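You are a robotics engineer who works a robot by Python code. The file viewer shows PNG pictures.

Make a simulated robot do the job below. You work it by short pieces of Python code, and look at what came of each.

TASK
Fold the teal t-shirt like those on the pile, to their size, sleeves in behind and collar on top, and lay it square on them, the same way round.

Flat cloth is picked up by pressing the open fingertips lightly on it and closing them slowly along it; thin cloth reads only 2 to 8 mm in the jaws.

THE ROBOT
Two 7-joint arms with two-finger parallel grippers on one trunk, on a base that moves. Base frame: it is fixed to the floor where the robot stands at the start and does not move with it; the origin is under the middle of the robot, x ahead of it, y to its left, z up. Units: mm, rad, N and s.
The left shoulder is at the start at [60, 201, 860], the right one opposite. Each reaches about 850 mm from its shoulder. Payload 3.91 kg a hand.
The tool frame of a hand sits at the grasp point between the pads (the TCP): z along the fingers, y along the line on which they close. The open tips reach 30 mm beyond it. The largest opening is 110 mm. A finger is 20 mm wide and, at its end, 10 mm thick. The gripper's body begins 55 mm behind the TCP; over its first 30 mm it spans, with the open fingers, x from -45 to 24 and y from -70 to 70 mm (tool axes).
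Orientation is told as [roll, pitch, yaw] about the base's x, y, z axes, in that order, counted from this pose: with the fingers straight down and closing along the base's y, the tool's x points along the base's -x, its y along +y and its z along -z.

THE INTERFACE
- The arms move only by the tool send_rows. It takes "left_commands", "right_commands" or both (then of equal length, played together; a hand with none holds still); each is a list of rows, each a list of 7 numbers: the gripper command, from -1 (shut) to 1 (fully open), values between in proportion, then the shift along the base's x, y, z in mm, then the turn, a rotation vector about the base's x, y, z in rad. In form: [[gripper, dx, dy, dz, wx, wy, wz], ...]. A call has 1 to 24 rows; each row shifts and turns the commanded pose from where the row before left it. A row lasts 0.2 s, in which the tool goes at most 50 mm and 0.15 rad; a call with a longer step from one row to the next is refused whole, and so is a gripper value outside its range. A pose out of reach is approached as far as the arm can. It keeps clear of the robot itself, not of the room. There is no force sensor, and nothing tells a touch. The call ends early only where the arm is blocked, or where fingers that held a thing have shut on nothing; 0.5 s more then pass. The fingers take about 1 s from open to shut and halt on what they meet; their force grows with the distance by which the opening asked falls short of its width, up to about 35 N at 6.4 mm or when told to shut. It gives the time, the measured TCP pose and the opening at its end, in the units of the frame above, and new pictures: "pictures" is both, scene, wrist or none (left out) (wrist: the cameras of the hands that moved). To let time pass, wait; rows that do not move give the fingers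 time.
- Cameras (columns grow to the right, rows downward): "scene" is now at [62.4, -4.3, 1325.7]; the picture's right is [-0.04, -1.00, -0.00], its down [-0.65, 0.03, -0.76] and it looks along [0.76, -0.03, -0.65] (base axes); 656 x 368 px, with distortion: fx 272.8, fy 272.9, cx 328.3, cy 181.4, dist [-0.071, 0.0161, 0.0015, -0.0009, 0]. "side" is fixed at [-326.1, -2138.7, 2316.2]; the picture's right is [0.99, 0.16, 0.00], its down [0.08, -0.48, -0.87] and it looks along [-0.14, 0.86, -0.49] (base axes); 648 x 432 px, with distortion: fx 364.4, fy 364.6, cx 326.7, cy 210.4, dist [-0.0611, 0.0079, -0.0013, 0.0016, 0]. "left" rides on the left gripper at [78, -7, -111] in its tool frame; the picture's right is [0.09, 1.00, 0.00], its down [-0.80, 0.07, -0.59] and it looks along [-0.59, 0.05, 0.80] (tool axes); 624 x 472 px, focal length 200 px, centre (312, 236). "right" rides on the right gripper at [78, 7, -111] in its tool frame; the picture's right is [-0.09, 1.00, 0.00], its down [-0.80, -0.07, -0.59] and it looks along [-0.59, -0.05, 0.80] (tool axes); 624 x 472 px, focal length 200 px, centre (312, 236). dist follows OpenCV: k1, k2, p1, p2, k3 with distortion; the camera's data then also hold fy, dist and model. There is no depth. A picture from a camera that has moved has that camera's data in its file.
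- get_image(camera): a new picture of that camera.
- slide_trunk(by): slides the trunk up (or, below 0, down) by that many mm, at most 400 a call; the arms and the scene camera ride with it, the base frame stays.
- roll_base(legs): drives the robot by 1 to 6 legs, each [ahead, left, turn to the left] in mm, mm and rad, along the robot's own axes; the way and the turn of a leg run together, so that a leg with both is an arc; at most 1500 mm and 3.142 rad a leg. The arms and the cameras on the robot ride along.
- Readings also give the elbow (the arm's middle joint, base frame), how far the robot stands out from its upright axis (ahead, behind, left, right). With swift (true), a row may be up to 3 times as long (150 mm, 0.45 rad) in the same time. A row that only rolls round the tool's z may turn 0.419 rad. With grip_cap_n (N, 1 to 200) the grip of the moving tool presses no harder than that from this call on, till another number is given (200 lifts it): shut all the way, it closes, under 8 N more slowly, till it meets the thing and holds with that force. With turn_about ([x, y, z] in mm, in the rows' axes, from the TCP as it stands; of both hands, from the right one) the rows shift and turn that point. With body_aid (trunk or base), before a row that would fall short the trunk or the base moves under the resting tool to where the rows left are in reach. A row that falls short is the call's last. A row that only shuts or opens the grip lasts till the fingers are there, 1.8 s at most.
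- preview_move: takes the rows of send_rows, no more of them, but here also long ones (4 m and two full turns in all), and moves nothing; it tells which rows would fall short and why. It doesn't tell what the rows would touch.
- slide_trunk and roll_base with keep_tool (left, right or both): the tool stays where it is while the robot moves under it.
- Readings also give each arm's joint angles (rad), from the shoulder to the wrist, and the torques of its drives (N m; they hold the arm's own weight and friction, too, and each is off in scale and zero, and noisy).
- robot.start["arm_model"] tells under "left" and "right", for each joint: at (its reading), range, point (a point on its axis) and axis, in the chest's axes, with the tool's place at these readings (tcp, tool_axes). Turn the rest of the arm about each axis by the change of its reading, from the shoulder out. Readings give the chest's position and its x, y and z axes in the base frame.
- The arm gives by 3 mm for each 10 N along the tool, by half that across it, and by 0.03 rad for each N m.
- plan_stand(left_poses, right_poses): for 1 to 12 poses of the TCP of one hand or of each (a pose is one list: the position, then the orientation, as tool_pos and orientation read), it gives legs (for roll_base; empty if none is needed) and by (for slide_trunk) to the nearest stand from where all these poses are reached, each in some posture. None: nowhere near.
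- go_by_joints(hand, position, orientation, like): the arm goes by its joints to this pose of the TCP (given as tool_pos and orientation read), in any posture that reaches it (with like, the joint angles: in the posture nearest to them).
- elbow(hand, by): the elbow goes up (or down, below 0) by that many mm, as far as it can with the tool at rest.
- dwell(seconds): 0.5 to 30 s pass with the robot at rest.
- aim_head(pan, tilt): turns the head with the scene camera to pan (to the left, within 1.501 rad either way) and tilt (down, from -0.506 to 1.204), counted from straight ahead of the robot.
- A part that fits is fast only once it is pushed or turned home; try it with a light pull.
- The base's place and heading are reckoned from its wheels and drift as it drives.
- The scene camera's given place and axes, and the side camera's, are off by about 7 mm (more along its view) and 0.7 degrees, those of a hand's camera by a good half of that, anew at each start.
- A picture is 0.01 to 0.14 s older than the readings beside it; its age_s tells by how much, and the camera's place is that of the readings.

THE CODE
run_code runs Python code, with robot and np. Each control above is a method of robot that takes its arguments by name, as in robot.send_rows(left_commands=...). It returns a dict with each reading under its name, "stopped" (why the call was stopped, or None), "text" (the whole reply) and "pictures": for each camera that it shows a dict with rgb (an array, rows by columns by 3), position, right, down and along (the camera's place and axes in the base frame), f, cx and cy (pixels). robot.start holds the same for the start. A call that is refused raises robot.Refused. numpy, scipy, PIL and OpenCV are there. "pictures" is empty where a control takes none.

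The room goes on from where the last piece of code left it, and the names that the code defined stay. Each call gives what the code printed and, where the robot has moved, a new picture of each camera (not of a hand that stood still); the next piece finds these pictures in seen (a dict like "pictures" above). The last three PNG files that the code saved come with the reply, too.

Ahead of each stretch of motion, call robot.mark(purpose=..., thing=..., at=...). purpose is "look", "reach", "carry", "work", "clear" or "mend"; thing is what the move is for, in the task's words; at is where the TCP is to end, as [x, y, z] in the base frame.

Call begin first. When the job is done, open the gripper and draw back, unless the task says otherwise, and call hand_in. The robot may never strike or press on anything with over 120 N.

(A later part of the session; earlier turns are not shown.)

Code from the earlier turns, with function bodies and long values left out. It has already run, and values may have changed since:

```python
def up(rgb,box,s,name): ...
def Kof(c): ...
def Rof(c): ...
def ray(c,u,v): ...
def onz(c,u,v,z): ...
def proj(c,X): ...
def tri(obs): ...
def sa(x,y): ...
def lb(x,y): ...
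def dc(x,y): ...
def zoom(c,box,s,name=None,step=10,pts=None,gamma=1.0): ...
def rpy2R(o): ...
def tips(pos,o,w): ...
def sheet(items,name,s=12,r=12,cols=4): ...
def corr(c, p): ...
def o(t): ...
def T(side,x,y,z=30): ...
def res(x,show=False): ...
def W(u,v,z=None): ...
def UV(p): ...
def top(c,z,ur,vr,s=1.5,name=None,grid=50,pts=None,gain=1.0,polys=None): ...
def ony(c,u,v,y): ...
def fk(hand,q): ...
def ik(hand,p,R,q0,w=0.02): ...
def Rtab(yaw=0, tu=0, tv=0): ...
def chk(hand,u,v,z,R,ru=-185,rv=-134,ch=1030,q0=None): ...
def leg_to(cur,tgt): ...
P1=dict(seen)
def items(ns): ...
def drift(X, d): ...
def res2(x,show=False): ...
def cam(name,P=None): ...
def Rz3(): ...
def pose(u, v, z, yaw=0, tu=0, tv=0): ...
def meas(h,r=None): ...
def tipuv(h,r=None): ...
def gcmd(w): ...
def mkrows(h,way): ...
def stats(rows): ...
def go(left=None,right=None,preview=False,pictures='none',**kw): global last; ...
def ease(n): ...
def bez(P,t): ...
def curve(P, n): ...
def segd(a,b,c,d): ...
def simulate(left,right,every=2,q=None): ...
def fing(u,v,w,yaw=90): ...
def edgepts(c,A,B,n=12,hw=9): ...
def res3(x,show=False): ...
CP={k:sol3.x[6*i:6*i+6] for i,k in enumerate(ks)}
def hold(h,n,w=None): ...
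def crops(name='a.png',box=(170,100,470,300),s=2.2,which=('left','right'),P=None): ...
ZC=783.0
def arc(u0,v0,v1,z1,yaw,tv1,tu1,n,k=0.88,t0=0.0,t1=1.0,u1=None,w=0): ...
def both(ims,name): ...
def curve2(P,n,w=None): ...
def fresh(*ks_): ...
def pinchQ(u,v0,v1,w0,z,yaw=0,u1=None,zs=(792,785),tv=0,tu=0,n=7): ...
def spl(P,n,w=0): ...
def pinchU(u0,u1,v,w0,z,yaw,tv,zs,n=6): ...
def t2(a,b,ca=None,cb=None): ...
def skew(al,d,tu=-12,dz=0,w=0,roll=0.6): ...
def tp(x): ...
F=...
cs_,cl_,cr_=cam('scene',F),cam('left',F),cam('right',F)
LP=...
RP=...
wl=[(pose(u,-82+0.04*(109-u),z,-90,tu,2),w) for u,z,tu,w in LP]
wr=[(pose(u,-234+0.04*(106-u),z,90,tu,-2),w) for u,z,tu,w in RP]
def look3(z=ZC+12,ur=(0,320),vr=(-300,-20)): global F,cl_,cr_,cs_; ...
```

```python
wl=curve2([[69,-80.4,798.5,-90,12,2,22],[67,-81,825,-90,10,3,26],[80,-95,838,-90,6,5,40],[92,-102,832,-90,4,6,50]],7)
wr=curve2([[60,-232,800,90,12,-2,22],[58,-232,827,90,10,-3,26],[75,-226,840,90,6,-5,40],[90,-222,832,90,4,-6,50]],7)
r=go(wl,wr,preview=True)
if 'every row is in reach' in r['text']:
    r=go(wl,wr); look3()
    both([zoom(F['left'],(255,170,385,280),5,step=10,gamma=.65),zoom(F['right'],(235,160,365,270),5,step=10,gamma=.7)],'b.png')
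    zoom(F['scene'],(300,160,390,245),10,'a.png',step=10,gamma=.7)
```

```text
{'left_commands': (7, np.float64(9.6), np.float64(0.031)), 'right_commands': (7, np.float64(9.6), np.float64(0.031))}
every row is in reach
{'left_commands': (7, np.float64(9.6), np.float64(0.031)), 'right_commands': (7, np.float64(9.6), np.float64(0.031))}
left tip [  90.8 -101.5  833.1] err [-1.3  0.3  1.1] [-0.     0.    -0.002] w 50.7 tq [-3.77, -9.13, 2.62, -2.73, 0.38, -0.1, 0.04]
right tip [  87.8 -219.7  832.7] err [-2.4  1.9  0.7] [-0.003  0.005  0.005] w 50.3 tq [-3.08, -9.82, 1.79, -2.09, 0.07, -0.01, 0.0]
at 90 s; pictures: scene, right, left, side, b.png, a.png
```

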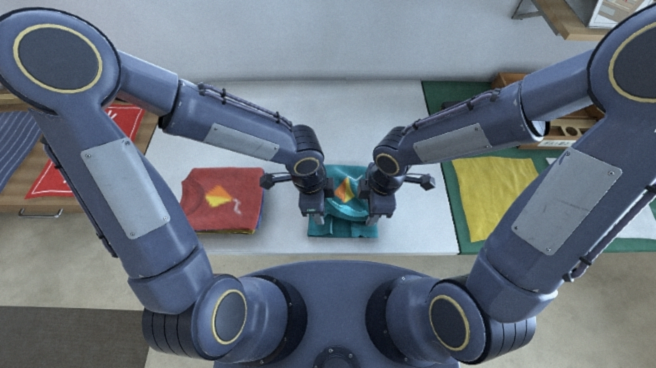

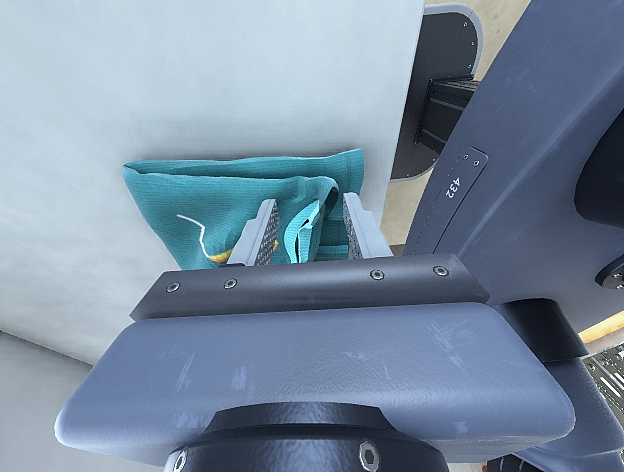

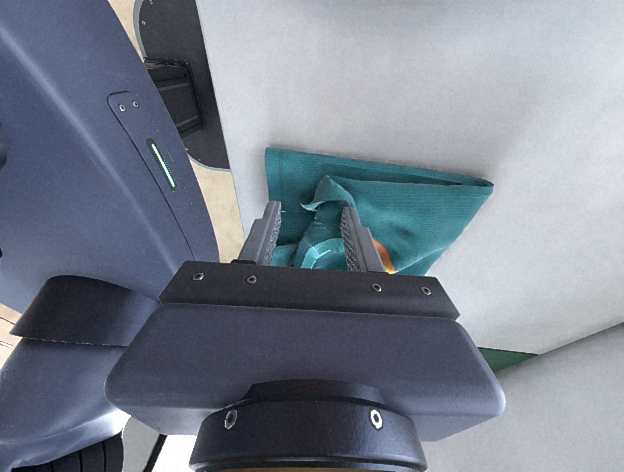

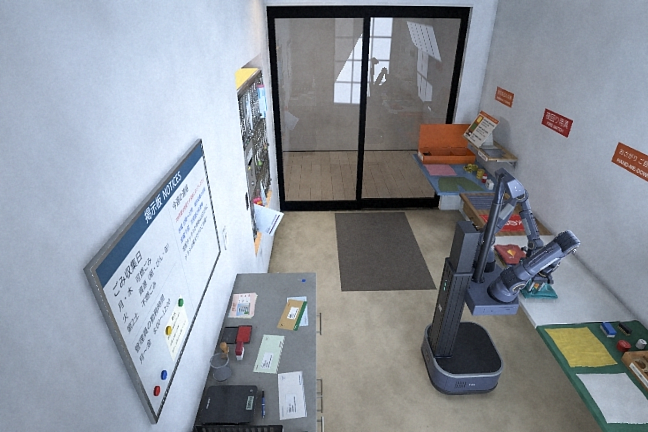

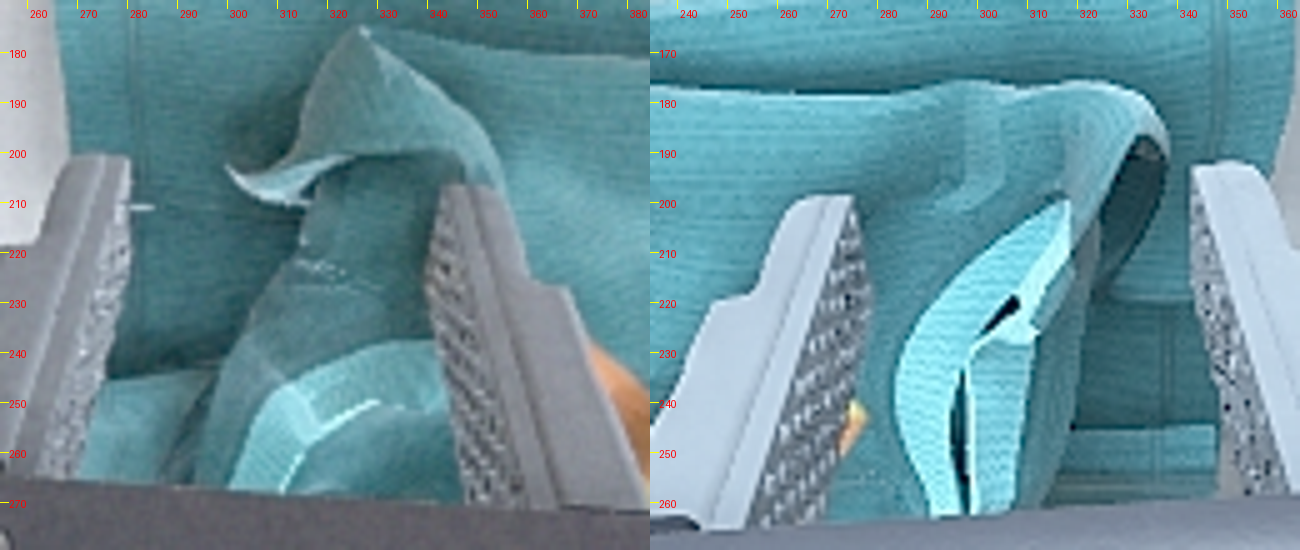

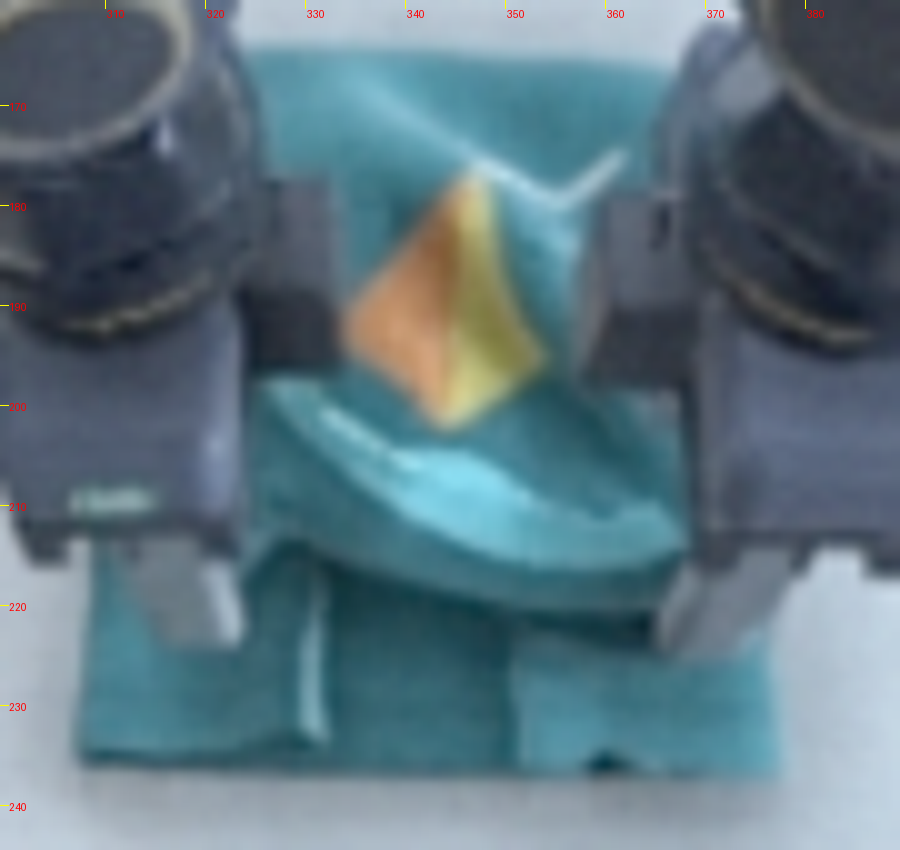

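```python
def uvz(X): return np.r_[UV(X),X[2]].round(1)
def rayline(c,u,v,zs=(800,810,820,830,840)): return [uvz(onz(c,u,v,z)) for z in zs]
print('R tip',t2((367.5,213),(318,199),cb=cr_)); print(rayline(cr_,318,199)); print(rayline(cs_,367.5,213))
print('white end',t2((331.5,200),(330,249.5))); print('white bend',t2((338.5,205),(316,257)))
print('kite top',t2((343.7,202.7),(277,243),cb=cr_))
print('L band end scene',rayline(cs_,326,198)); print('L band left cam',rayline(cl_,340,238))
print('L corner',rayline(cl_,300,203), rayline(cl_,327,175))
print('R corner',rayline(cr_,335,185))
both([top(cl_,812,(20,260),(-180,-40),3.6,gain=1.25,grid=20),top(cr_,812,(20,260),(-270,-130),3.6,gain=1.1,grid=20)],'a.png')
zoom(F['side'],(515,270,575,310),14,'b.png',step=0,gamma=.7)
```

```text
R tip (array([  82.6, -220. ,  827. ]), [array([0.7, 1.1]), array([-3. ,  2.6])])
[array([  78. , -205.2,  800. ]), array([  78.7, -211.5,  810. ]), array([  79.5, -217.7,  820. ]), array([  80.2, -224. ,  830. ]), array([  80.9, -230.2,  840. ])]
[array([  96.4, -222.2,  800. ]), array([  92.3, -220.8,  810. ]), array([  88.3, -219.4,  820. ]), array([  84.3, -218.1,  830. ]), array([  80.3, -216.7,  840. ])]
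white end (array([ 111.7, -129.7,  844.5]), [array([-0.1,  0.2]), array([0.6, 0.4])])
white bend (array([ 100.3, -146.8,  840.2]), [array([-0.1,  0.2]), array([0.5, 0.4])])
kite top (array([ 124. , -161.1,  806.5]), [array([-0.1, -0.6]), array([ 1.4, -0.8])])
L band end scene [array([ 138.4, -115.2,  800. ]), array([ 133.7, -115.5,  810. ]), array([ 129.1, -115.7,  820. ]), array([ 124.4, -116. ,  830. ]), array([ 119.7, -116.3,  840. ])]
L band left cam [array([ 125.5, -154.3,  800. ]), array([ 123.7, -145.3,  810. ]), array([ 121.9, -136.2,  820. ]), array([ 120. , -127.2,  830. ]), array([ 118.2, -118.1,  840. ])]
L corner [array([  77.6, -113.3,  800. ]), array([  78.6, -106.7,  810. ]), array([  79.6, -100.1,  820. ]), array([ 80.5, -93.4, 830. ]), array([ 81.5, -86.8, 840. ])] [array([100.6, -80.4, 800. ]), array([100.2, -75.7, 810. ]), array([ 99.9, -71. , 820. ]), array([ 99.5, -66.3, 830. ]), array([ 99.1, -61.6, 840. ])]
R corner [array([  61.7, -218. ,  800. ]), array([  63.4, -223.5,  810. ]), array([  65.2, -229. ,  820. ]), array([  66.9, -234.4,  830. ]), array([  68.6, -239.9,  840. ])]
at 90 s; pictures: a.png, b.png
```

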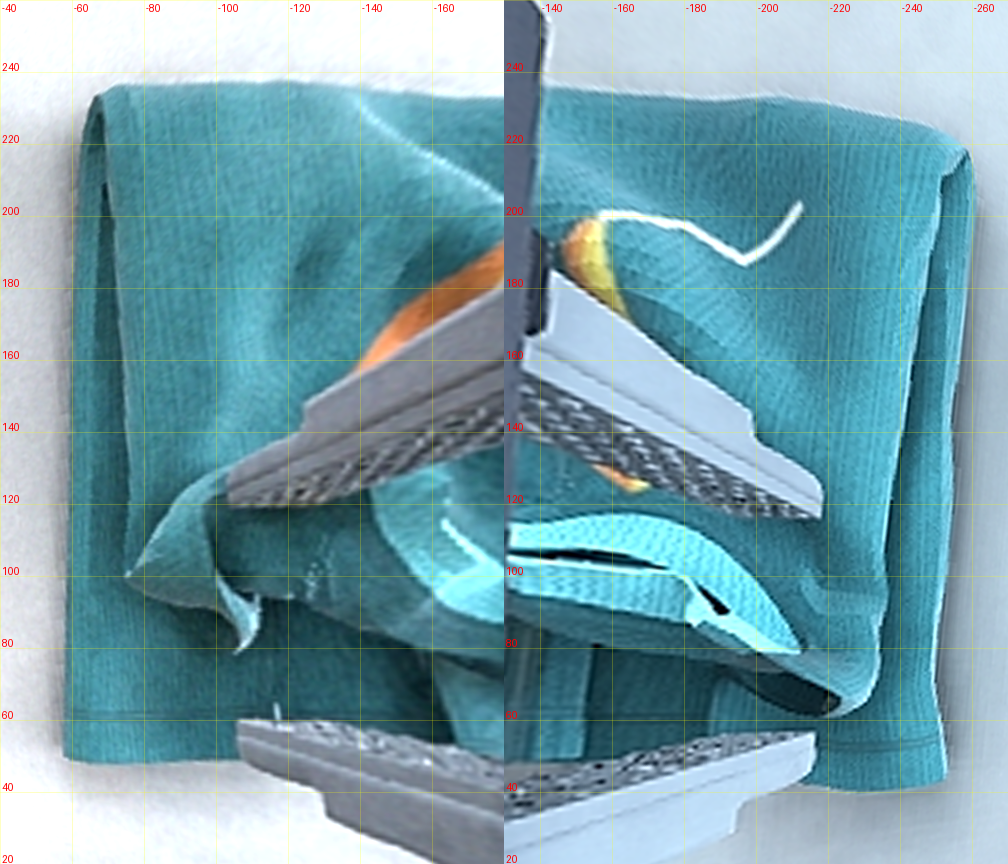

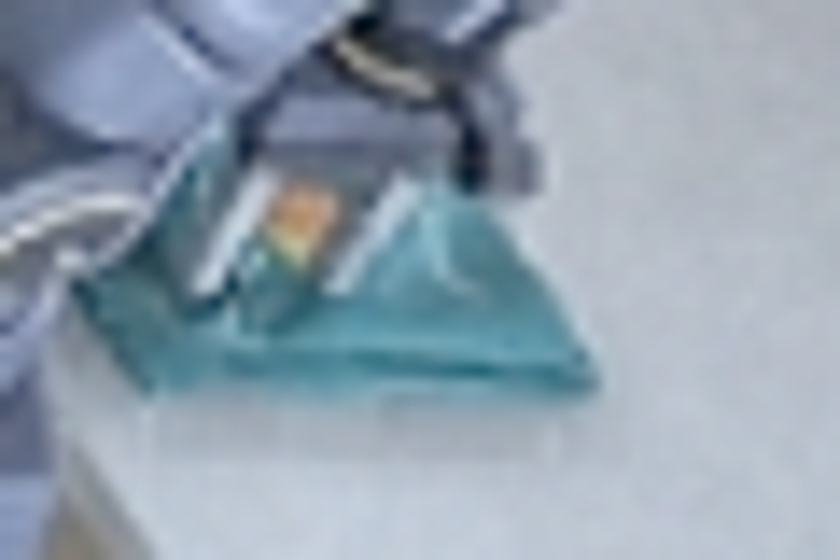

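```python
robot.mark(purpose='mend',thing='teal t-shirt, free the collar from the finger and turn it forward',at=[float(x) for x in pose(70,-98,865,-90)[0]])
wl=curve2([[92,-102,832,-90,4,6,50],[66,-100,836,-90,6,6,50],[62,-98,850,-90,7,6,50],[66,-98,868,-90,6,6,50]],6)
r=go(wl,None,preview=True)
if 'every row is in reach' in r['text']:
    r=go(wl,None); look3()
    both([zoom(F['left'],(245,130,405,280),4,step=10,gamma=.65),zoom(F['right'],(235,160,365,270),5,step=10,gamma=.7)],'b.png')
    zoom(F['scene'],(300,160,390,245),10,'a.png',step=10,gamma=.7)
```

```text
{'left_commands': (6, np.float64(9.8), np.float64(0.014))}
every row is in reach
{'left_commands': (6, np.float64(9.8), np.float64(0.014))}
left tip [ 64.9 -97.5 869.1] err [-1.1  0.3  1.1] [-0.001  0.001  0.001] w 50.7 tq [-3.65, -7.55, 2.22, -3.38, 0.36, -0.07, -0.03]
at 92 s; pictures: scene, left, side, b.png, a.png
```

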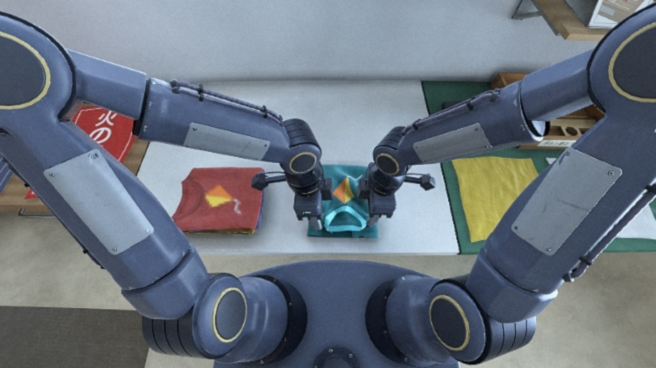

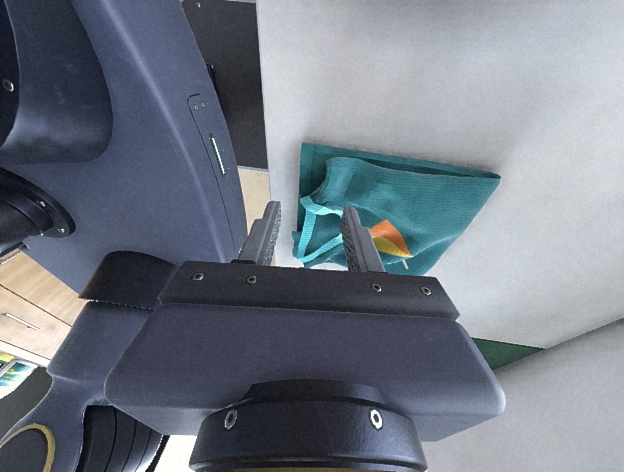

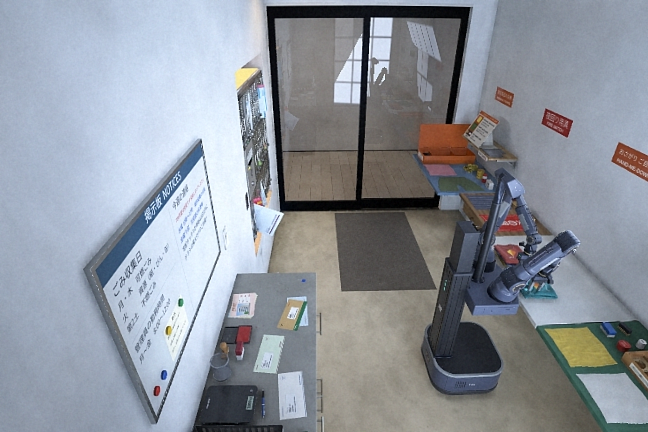

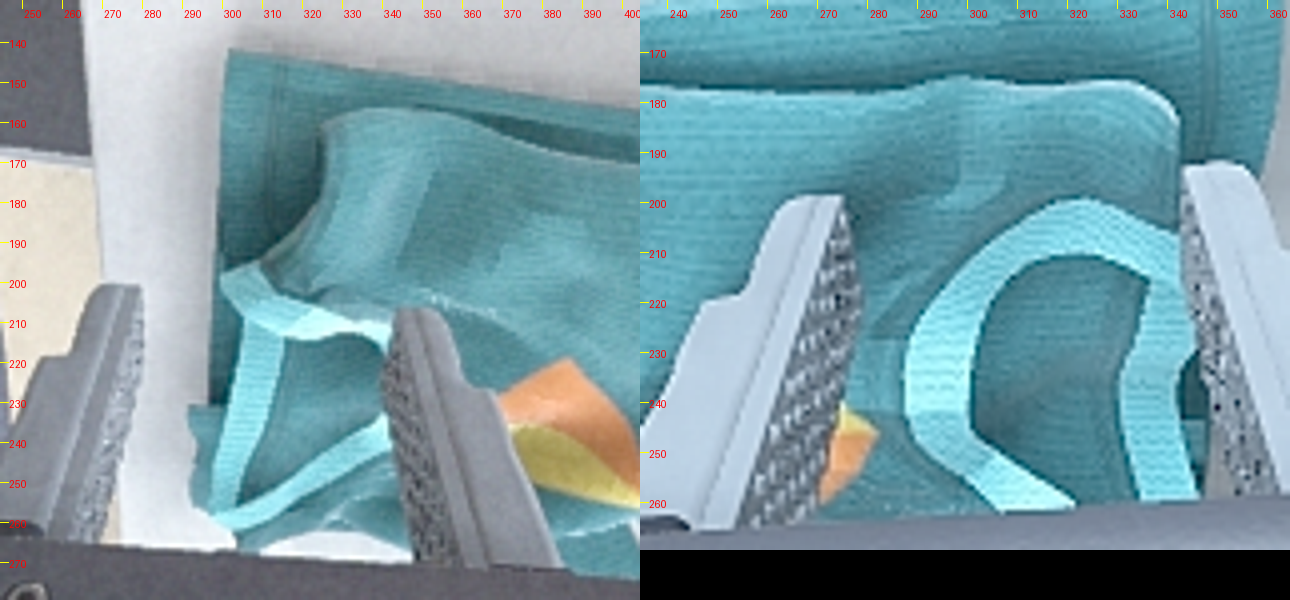

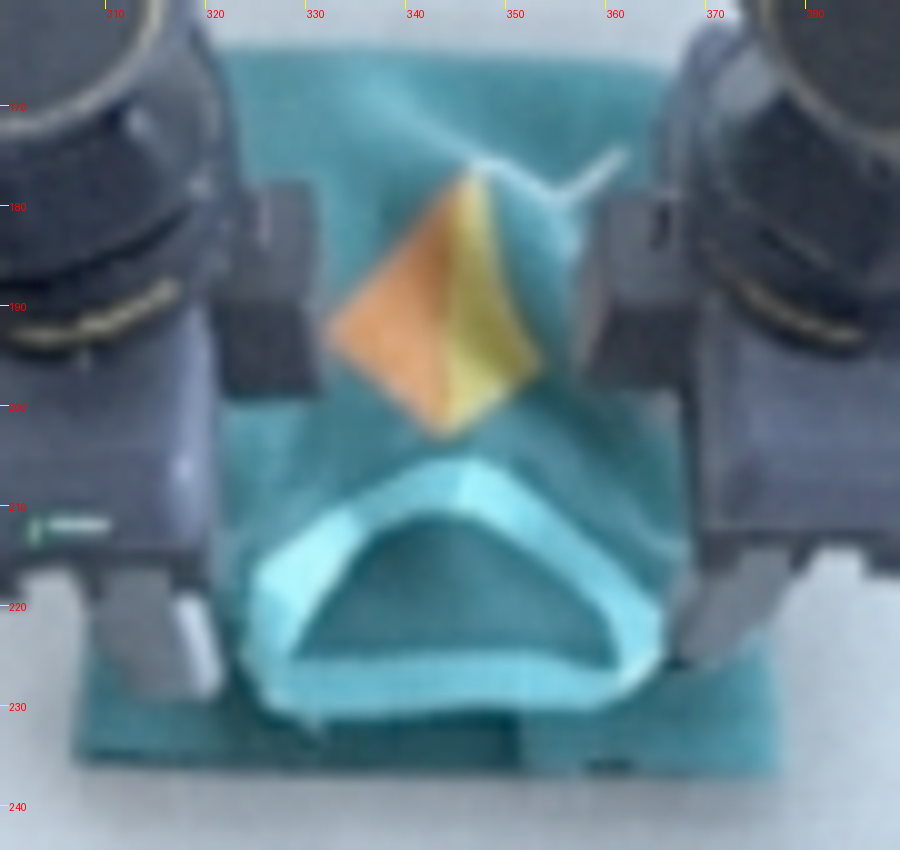

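```python
print('L neck tip',t2((326,229),(299.5,197.5))); print('R neck tip',t2((362,229),(295,259)))
print('collar front',t2((345,205.5),(286,243),cb=cr_)); print('kite top',t2((343.5,203.3),(282,246),cb=cr_))
print('kite left',t2((332,192.5),(387,219))); print('kite right',t2((353.8,196),(275,241),cb=cr_)); print('tail end',t2((362,174.5),(177.5,214.5),cb=cr_))
print('hem L',t2((306.7,235.3),(301.5,141.5))); print('hem R',t2((377.5,237),(363,149),cb=cr_))
both([top(cl_,803,(10,270),(-220,-40),3.4,gain=1.25,grid=20),top(cr_,803,(10,270),(-280,-130),3.4,gain=1.1,grid=20)],'a.png')
zoom(F['left'],(280,130,510,290),5.5,'b.png',step=10,gamma=.7)
zoom(F['right'],(110,135,380,275),4.8,'c.png',step=10,gamma=.8)
```

```text
L neck tip (array([  47.6, -116.4,  815.4]), [array([-0.1,  0.2]), array([0.4, 0.4])])
R neck tip (array([  45.4, -203.4,  828.9]), [array([ 0.3, -0.7]), array([-1. , -0.8])])
collar front (array([ 113.8, -163.9,  811.2]), [array([-0.1, -0.6]), array([ 1.3, -0.8])])
kite top (array([ 119.1, -160.3,  811.6]), [array([-0.1, -0.4]), array([ 0.8, -0.5])])
kite left (array([ 149.4, -131. ,  811.4]), [array([ 0. , -0.2]), array([-0.3, -0.2])])
kite right (array([ 124.2, -186.3,  834. ]), [array([0.3, 1.4]), array([-3.6,  2.2])])
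tail end (array([ 203.3, -212.1,  811.5]), [array([-0.,  0.]), array([-0.1,  0. ])])
hem L (array([ 41.9, -67.2, 783.3]), [array([-0.,  0.]), array([0., 0.])])
hem R (array([  36. , -244.5,  791.2]), [array([-0.1, -0.1]), array([ 0.2, -0.3])])
at 92 s; pictures: a.png, b.png, c.png
```

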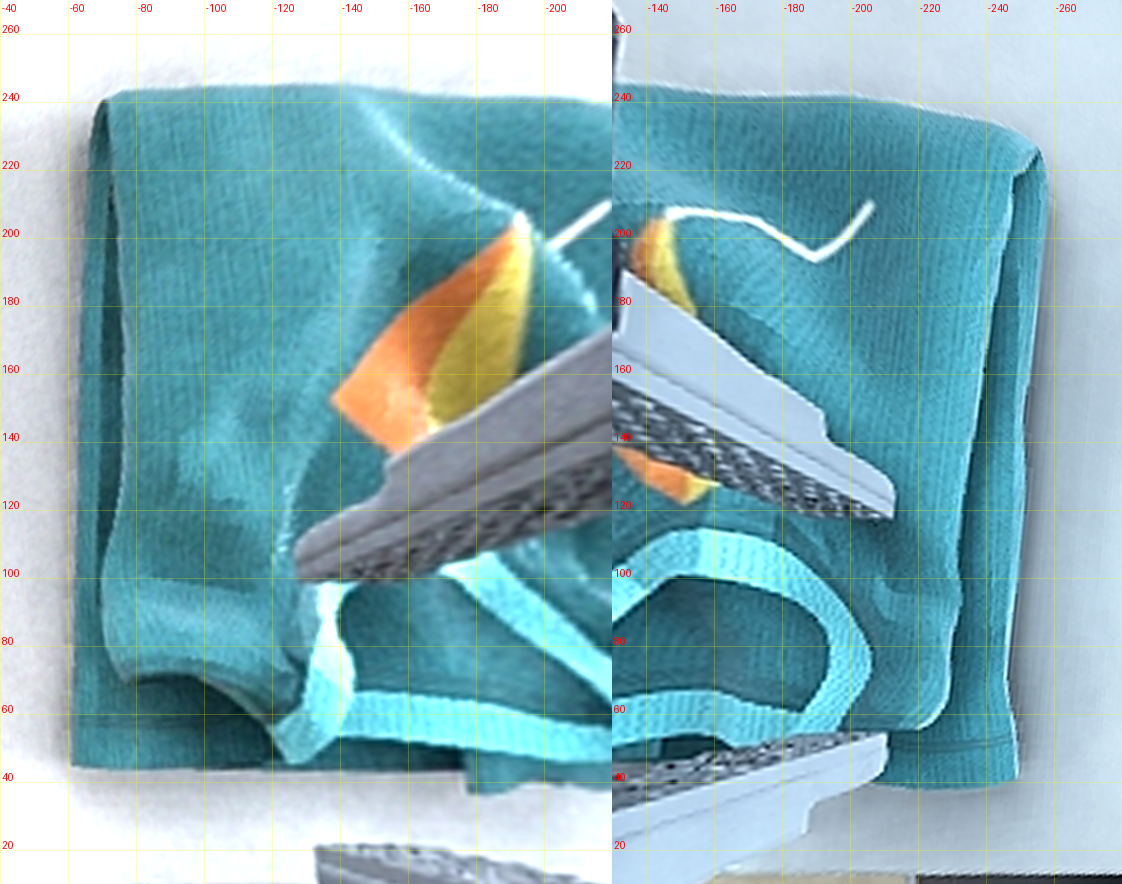

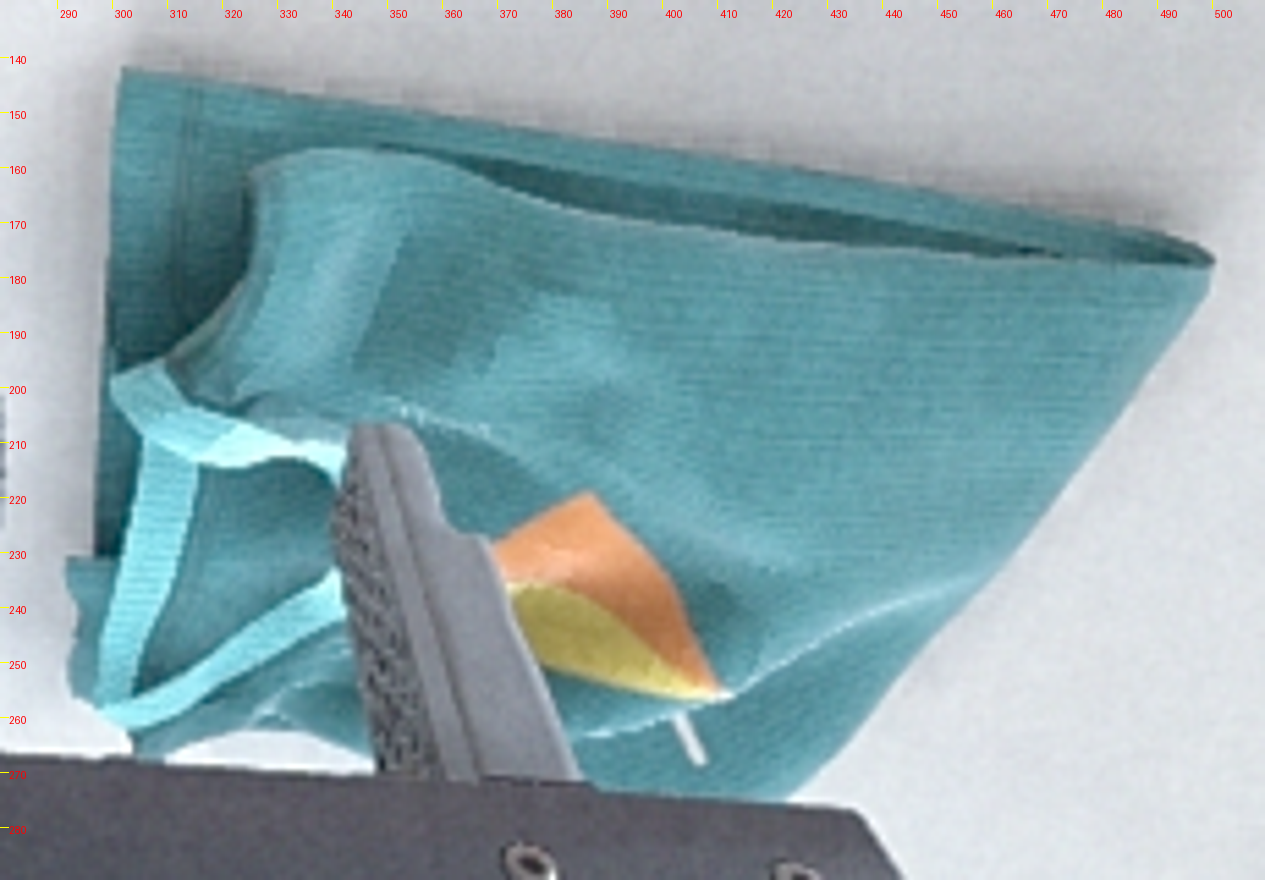

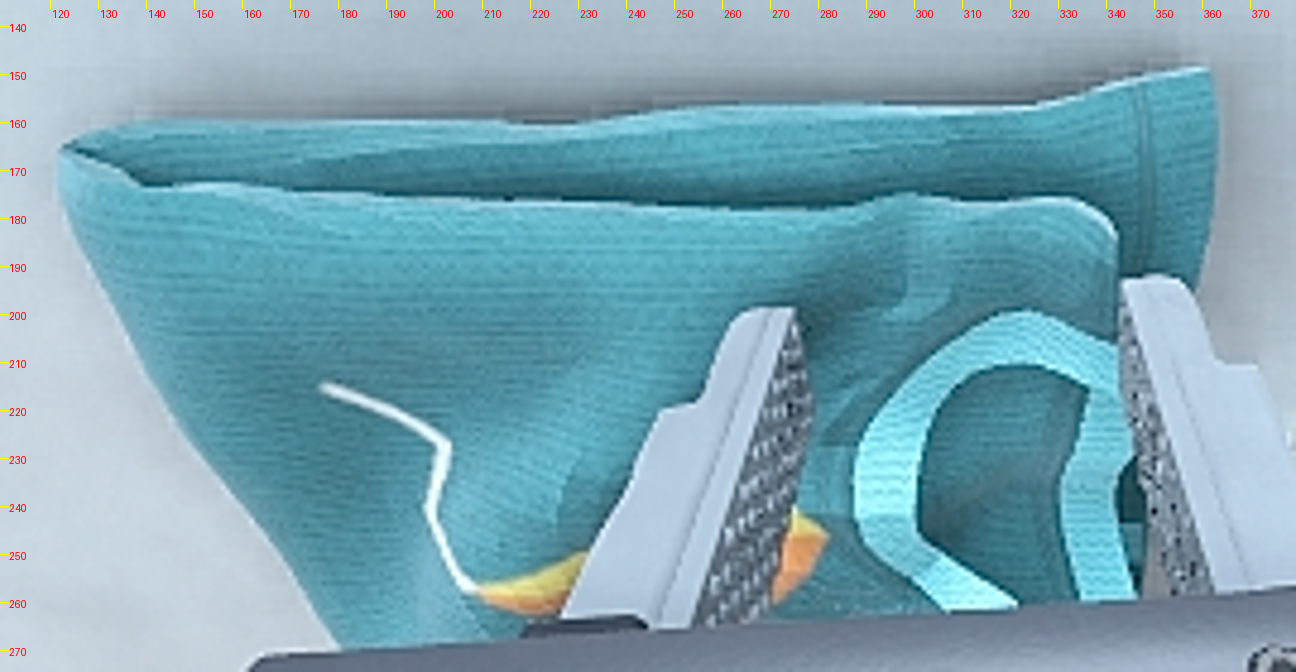

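```python
wl=curve2([[66,-98,868,-90,6,6,50],[120,-99,872,-90,3,6,20],[192,-100,865,-90,0,5,6],[192,-100,799,-90,0,5,6]],10)
wr=curve2([[90,-222,832,90,4,-6,50],[88,-222,895,90,3,-6,45],[186,-220,885,90,0,-5,0],[186,-220,800,90,0,-5,6]],10)
wr=[(p,max(w,6)) for p,w in wr]
print([tp(x) for x in wr])
ws=[6,18,30,42,54,66,78,90,102,110,110]; fr=[0]+ws[:-1]
wl2=[(pose(192-max(f-6,0)/2,-100+0.02*f/2,797,-90,0,5),w) for w,f in zip(ws,fr)]
wr2=[(pose(186-max(f-6,0)/2,-220+0.02*f/2,798,90,0,-5),w) for w,f in zip(ws,fr)]
r=go(wl+wl2,wr+wr2,preview=True)
if 'every row is in reach' in r['text']:
    robot.mark(purpose='work',thing='teal t-shirt, smooth the folded top half',at=[float(x) for x in wl2[-1][0][0]])
    r=go(wl+wl2,wr+wr2); look3()
```

```text
[array([  91., -222.,  843.]), array([  95., -222.,  856.]), array([ 105., -222.,  866.]), array([ 120., -221.,  872.]), array([ 137., -221.,  872.]), array([ 155., -221.,  864.]), array([ 170., -220.,  851.]), array([ 180., -220.,  834.]), array([ 185., -220.,  815.]), array([ 186., -220.,  800.])]
{'left_commands': (21, np.float64(19.8), np.float64(0.017)), 'right_commands': (21, np.float64(19.9), np.float64(0.012))}
every row is in reach
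{'left_commands': (21, np.float64(19.8), np.float64(0.017)), 'right_commands': (21, np.float64(19.9), np.float64(0.012))}
left tip [139.2 -98.7 797.9] err [-0.9  0.1  0.9] [-0.005 -0.001  0.003] w 109.5 tq [-4.63, -10.02, 2.35, -1.89, 0.25, -0.11, 0.05]
right tip [ 131.5 -217.6  798.7] err [-2.5  0.8  0.7] [-0.001  0.005 -0.   ] w 109.8 tq [-3.63, -11.18, 1.77, -1.8, -0.01, 0.03, 0.0]
at 101 s; pictures: scene, right, left, side, a.png, b.png
```

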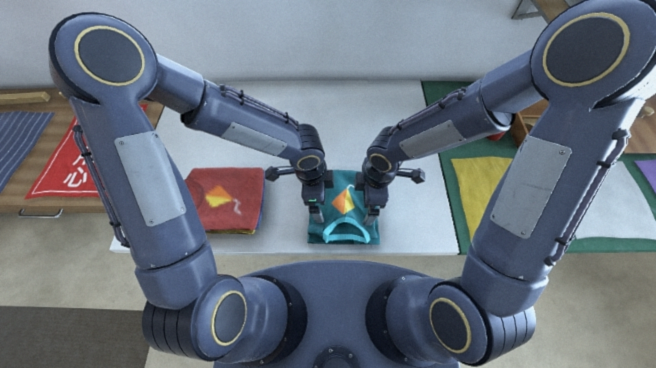

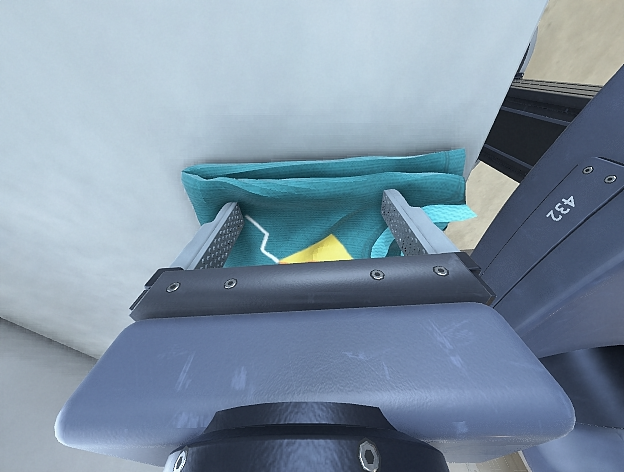

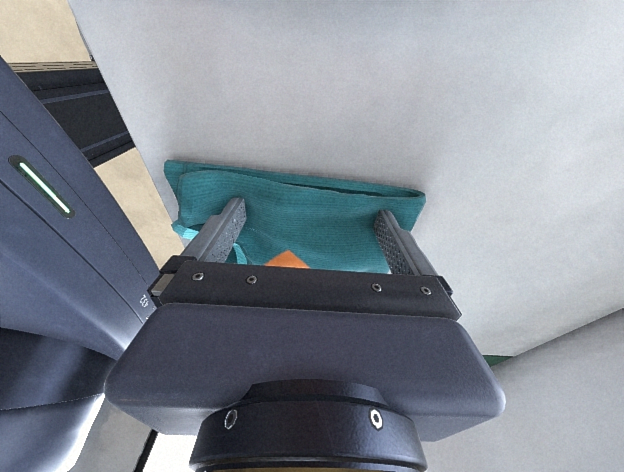

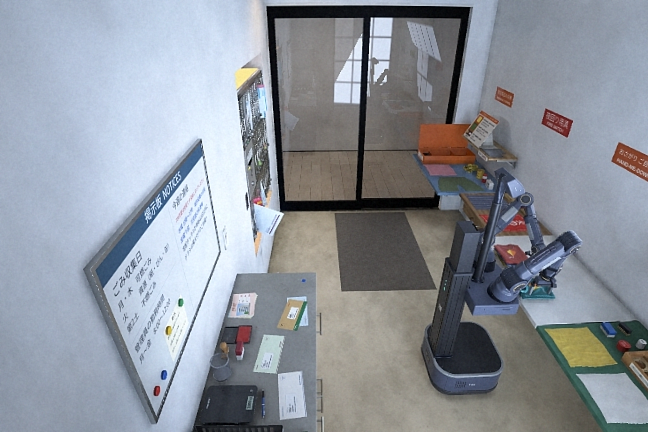

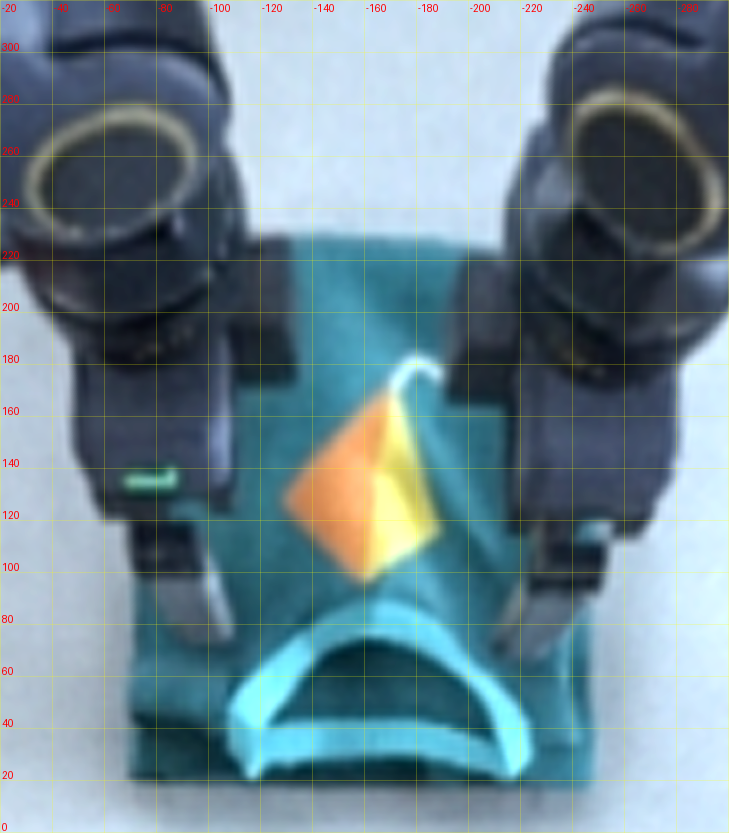

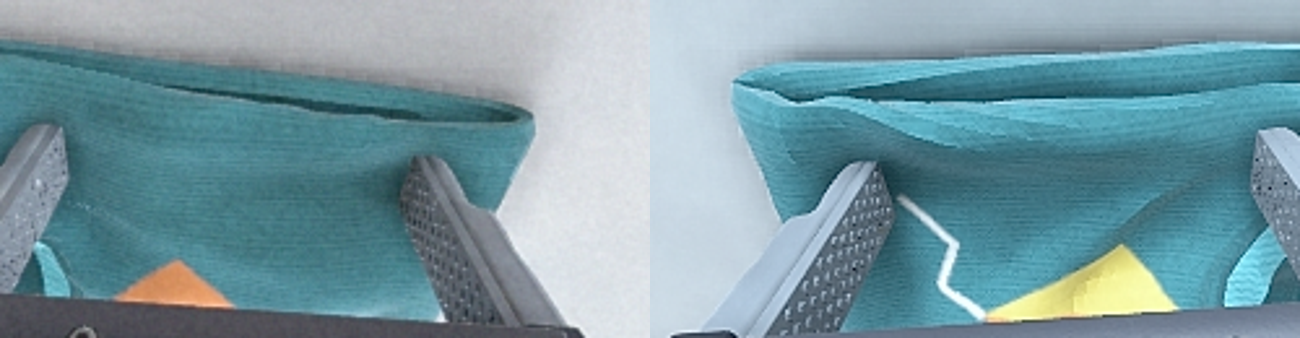

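```python
wl=[(pose(140,-99+d,z,-90,0,5),w) for z,d,w in[(806,0,110),(824,2,110),(845,6,100),(862,11,80),(870,15,60)]]
wr=[(pose(134,-219-d,z,90,0,-5),w) for z,d,w in[(807,0,110),(825,2,110),(846,5,100),(862,9,80),(870,12,60)]]
robot.mark(purpose='clear',thing='teal t-shirt',at=[float(x) for x in wl[-1][0][0]])
r=go(wl,wr); look3(z=805)
zoom(F['scene'],(300,160,390,250),9,'a.png',step=10,gamma=.8)
zoom(F['left'],(170,120,430,290),4.8,'b.png',step=10,gamma=.7)
zoom(F['right'],(190,120,450,290),4.8,'c.png',step=10,gamma=.8)
```

```text
{'left_commands': (5, np.float64(21.4), np.float64(0.0)), 'right_commands': (5, np.float64(21.2), np.float64(0.0))}
left tip [138.6 -83.7 870.8] err [-1.4  0.1  0.8] [-0.005  0.001  0.001] w 59.8 tq [-3.78, -8.33, 2.23, -3.5, 0.26, -0.05, -0.01]
right tip [ 131.6 -228.9  871.3] err [-2.6  1.6  1.3] [ 0.001  0.005 -0.   ] w 59.8 tq [-3.08, -8.84, 1.89, -3.71, 0.06, 0.01, 0.01]
at 103 s; pictures: scene, right, left, side, a.png, b.png, c.png
```

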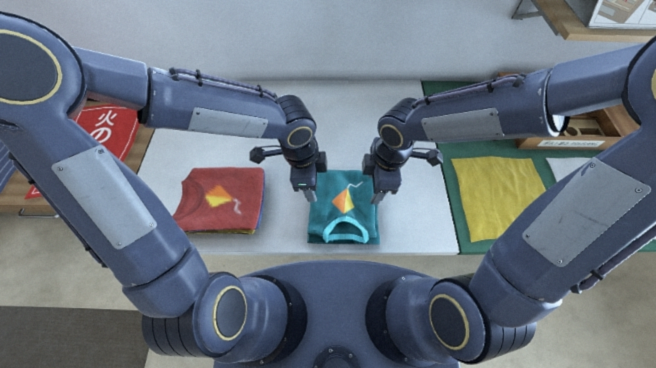

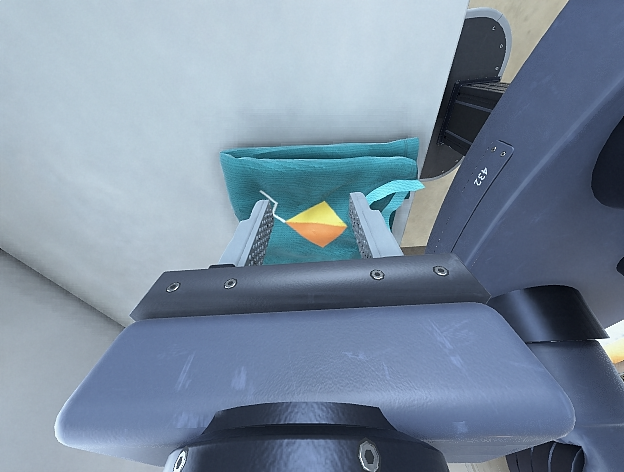

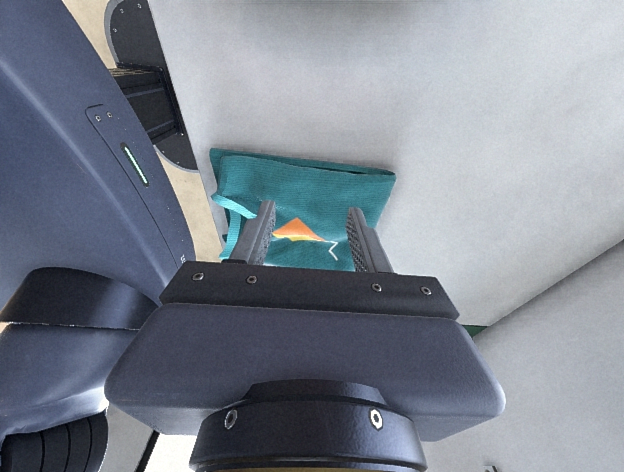

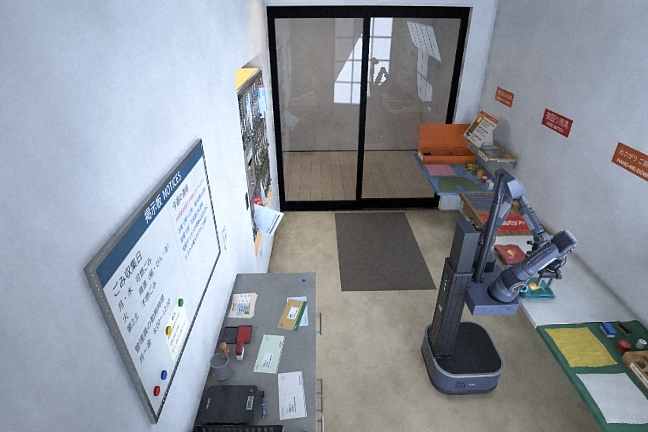

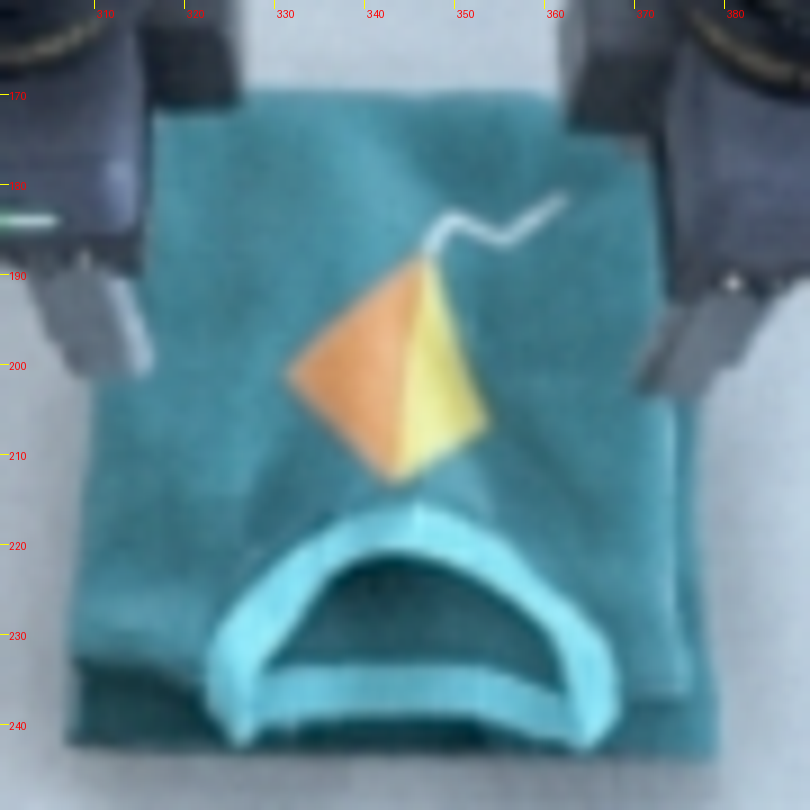

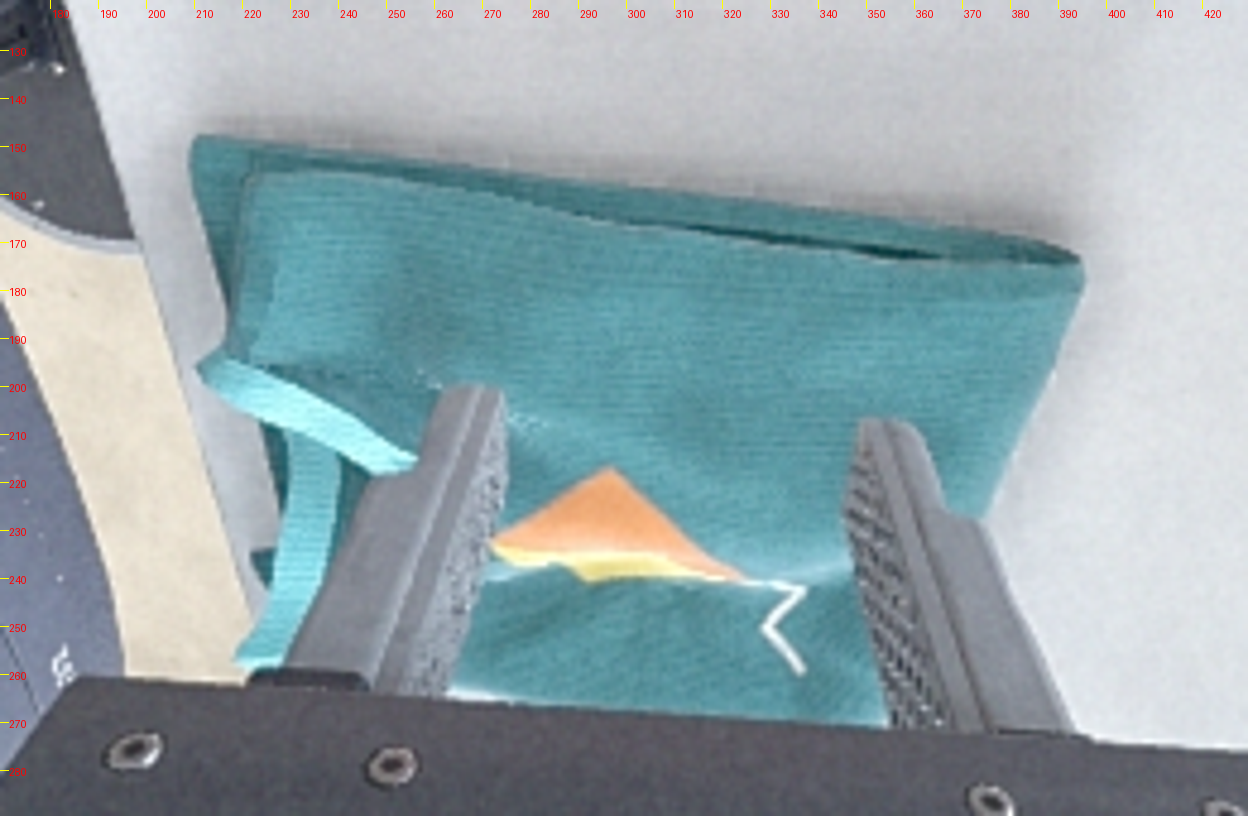

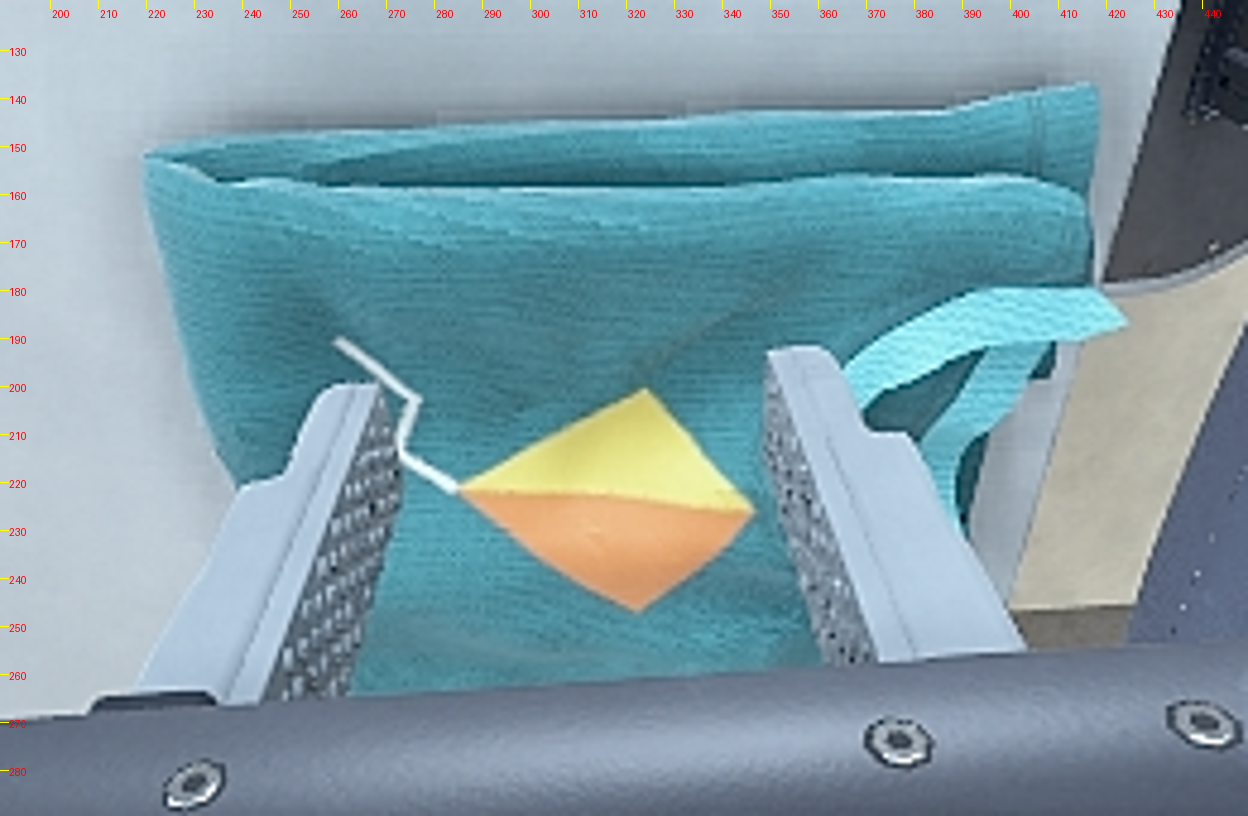

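```python
def t3(s=None,l=None,r=None):
    ob=[(c,*p) for c,p in((cs_,s),(cl_,l),(cr_,r)) if p is not None]
    X,e=tri(ob); return uvz(X),[tuple(float(a) for a in x) for x in e]
for n,a in dict(kite_top=((343.3,213.3),(271.5,232.7),(347,226)),kite_left=((331,201),(296.7,216.7),(322.3,246.8)),kite_right=((354,206.5),None,(324,200.3)),kite_tip=((347,187),(324.5,240.3),(284.5,221.5)),
  tail_end=((362.5,181),(336.7,259.5),(259,190)),tail_bend=((355.5,186),(328.7,250),(276.5,202.7)),neckL=((326,242.3),(210.5,197),None),neckR=((364.7,243),(218,257),(424.7,186.5)),
  hemL=((306.5,242),(209.5,147.5),None),hemR=((379.5,243.7),None,(418.3,136.5)),shL=((307.3,232.5),(221,156.5),None),shR=((376.5,236.5),None,(415,163))).items(): print(n,t3(*a))
print('foldL',uvz(onz(cl_,395,174,792)),'foldR',uvz(onz(cr_,219,151.5,793)))
both([top(cl_,797,(0,260),(-170,-40),3.2,gain=1.25,grid=20),top(cs_,800,(0,260),(-270,-50),3.2,gain=1.2,grid=20),top(cr_,797,(0,260),(-280,-170),3.2,gain=1.1,grid=20)],'a.png')
# the pile, as seen now and at the start
both([top(cs_,829,(10,250),(30,300),2.4,gain=1.2,grid=20),top(corr(P1['left'],CP['L']),829,(10,250),(30,300),2.4,grid=20)],'b.png')
```

```text
kite_top (array([  91.8, -159.2,  812.5]), [(-0.1, -0.5), (-0.9, -0.2), (0.0, -0.6)])
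kite_left (array([ 123.9, -128.3,  814.9]), [(-0.0, -0.3), (-0.7, -0.2), (-0.1, -0.3)])
kite_right (array([ 117. , -187.9,  796.1]), [(-0.2, -0.3), (0.7, -0.6)])
kite_tip (array([ 166. , -170.1,  808.8]), [(-0.2, 0.2), (1.3, 0.7), (1.2, -0.4)])
tail_end (array([ 188.6, -212.6,  803.4]), [(-0.4, -0.3), (-0.3, 0.2), (0.2, -0.8)])
tail_bend (array([ 173.3, -193.6,  802.6]), [(-0.2, -0.2), (-0.3, 0.0), (-0.1, -0.3)])
neckL (array([  20. , -118.1,  802.3]), [(0.5, -0.5), (-1.1, -1.1)])
neckR (array([  14.6, -208.5,  818. ]), [(-0.1, -0.7), (-1.1, -0.3), (0.3, -1.1)])
hemL (array([ 24.7, -67.9, 783.8]), [(0.1, -0.1), (-0.3, -0.4)])
hemR (array([  19.7, -248.3,  789.2]), [(-0.2, -0.1), (0.4, -0.5)])
shL (array([ 43.2, -69.9, 801.6]), [(-0.1, 0.1), (0.2, 0.3)])
shR (array([  30. , -235.6,  819.1]), [(-0.8, -0.6), (2.1, -2.2)])
foldL [232.1 -74.2 792. ] foldR [ 221.6 -252.7  793. ]
at 103 s; pictures: a.png, b.png
```

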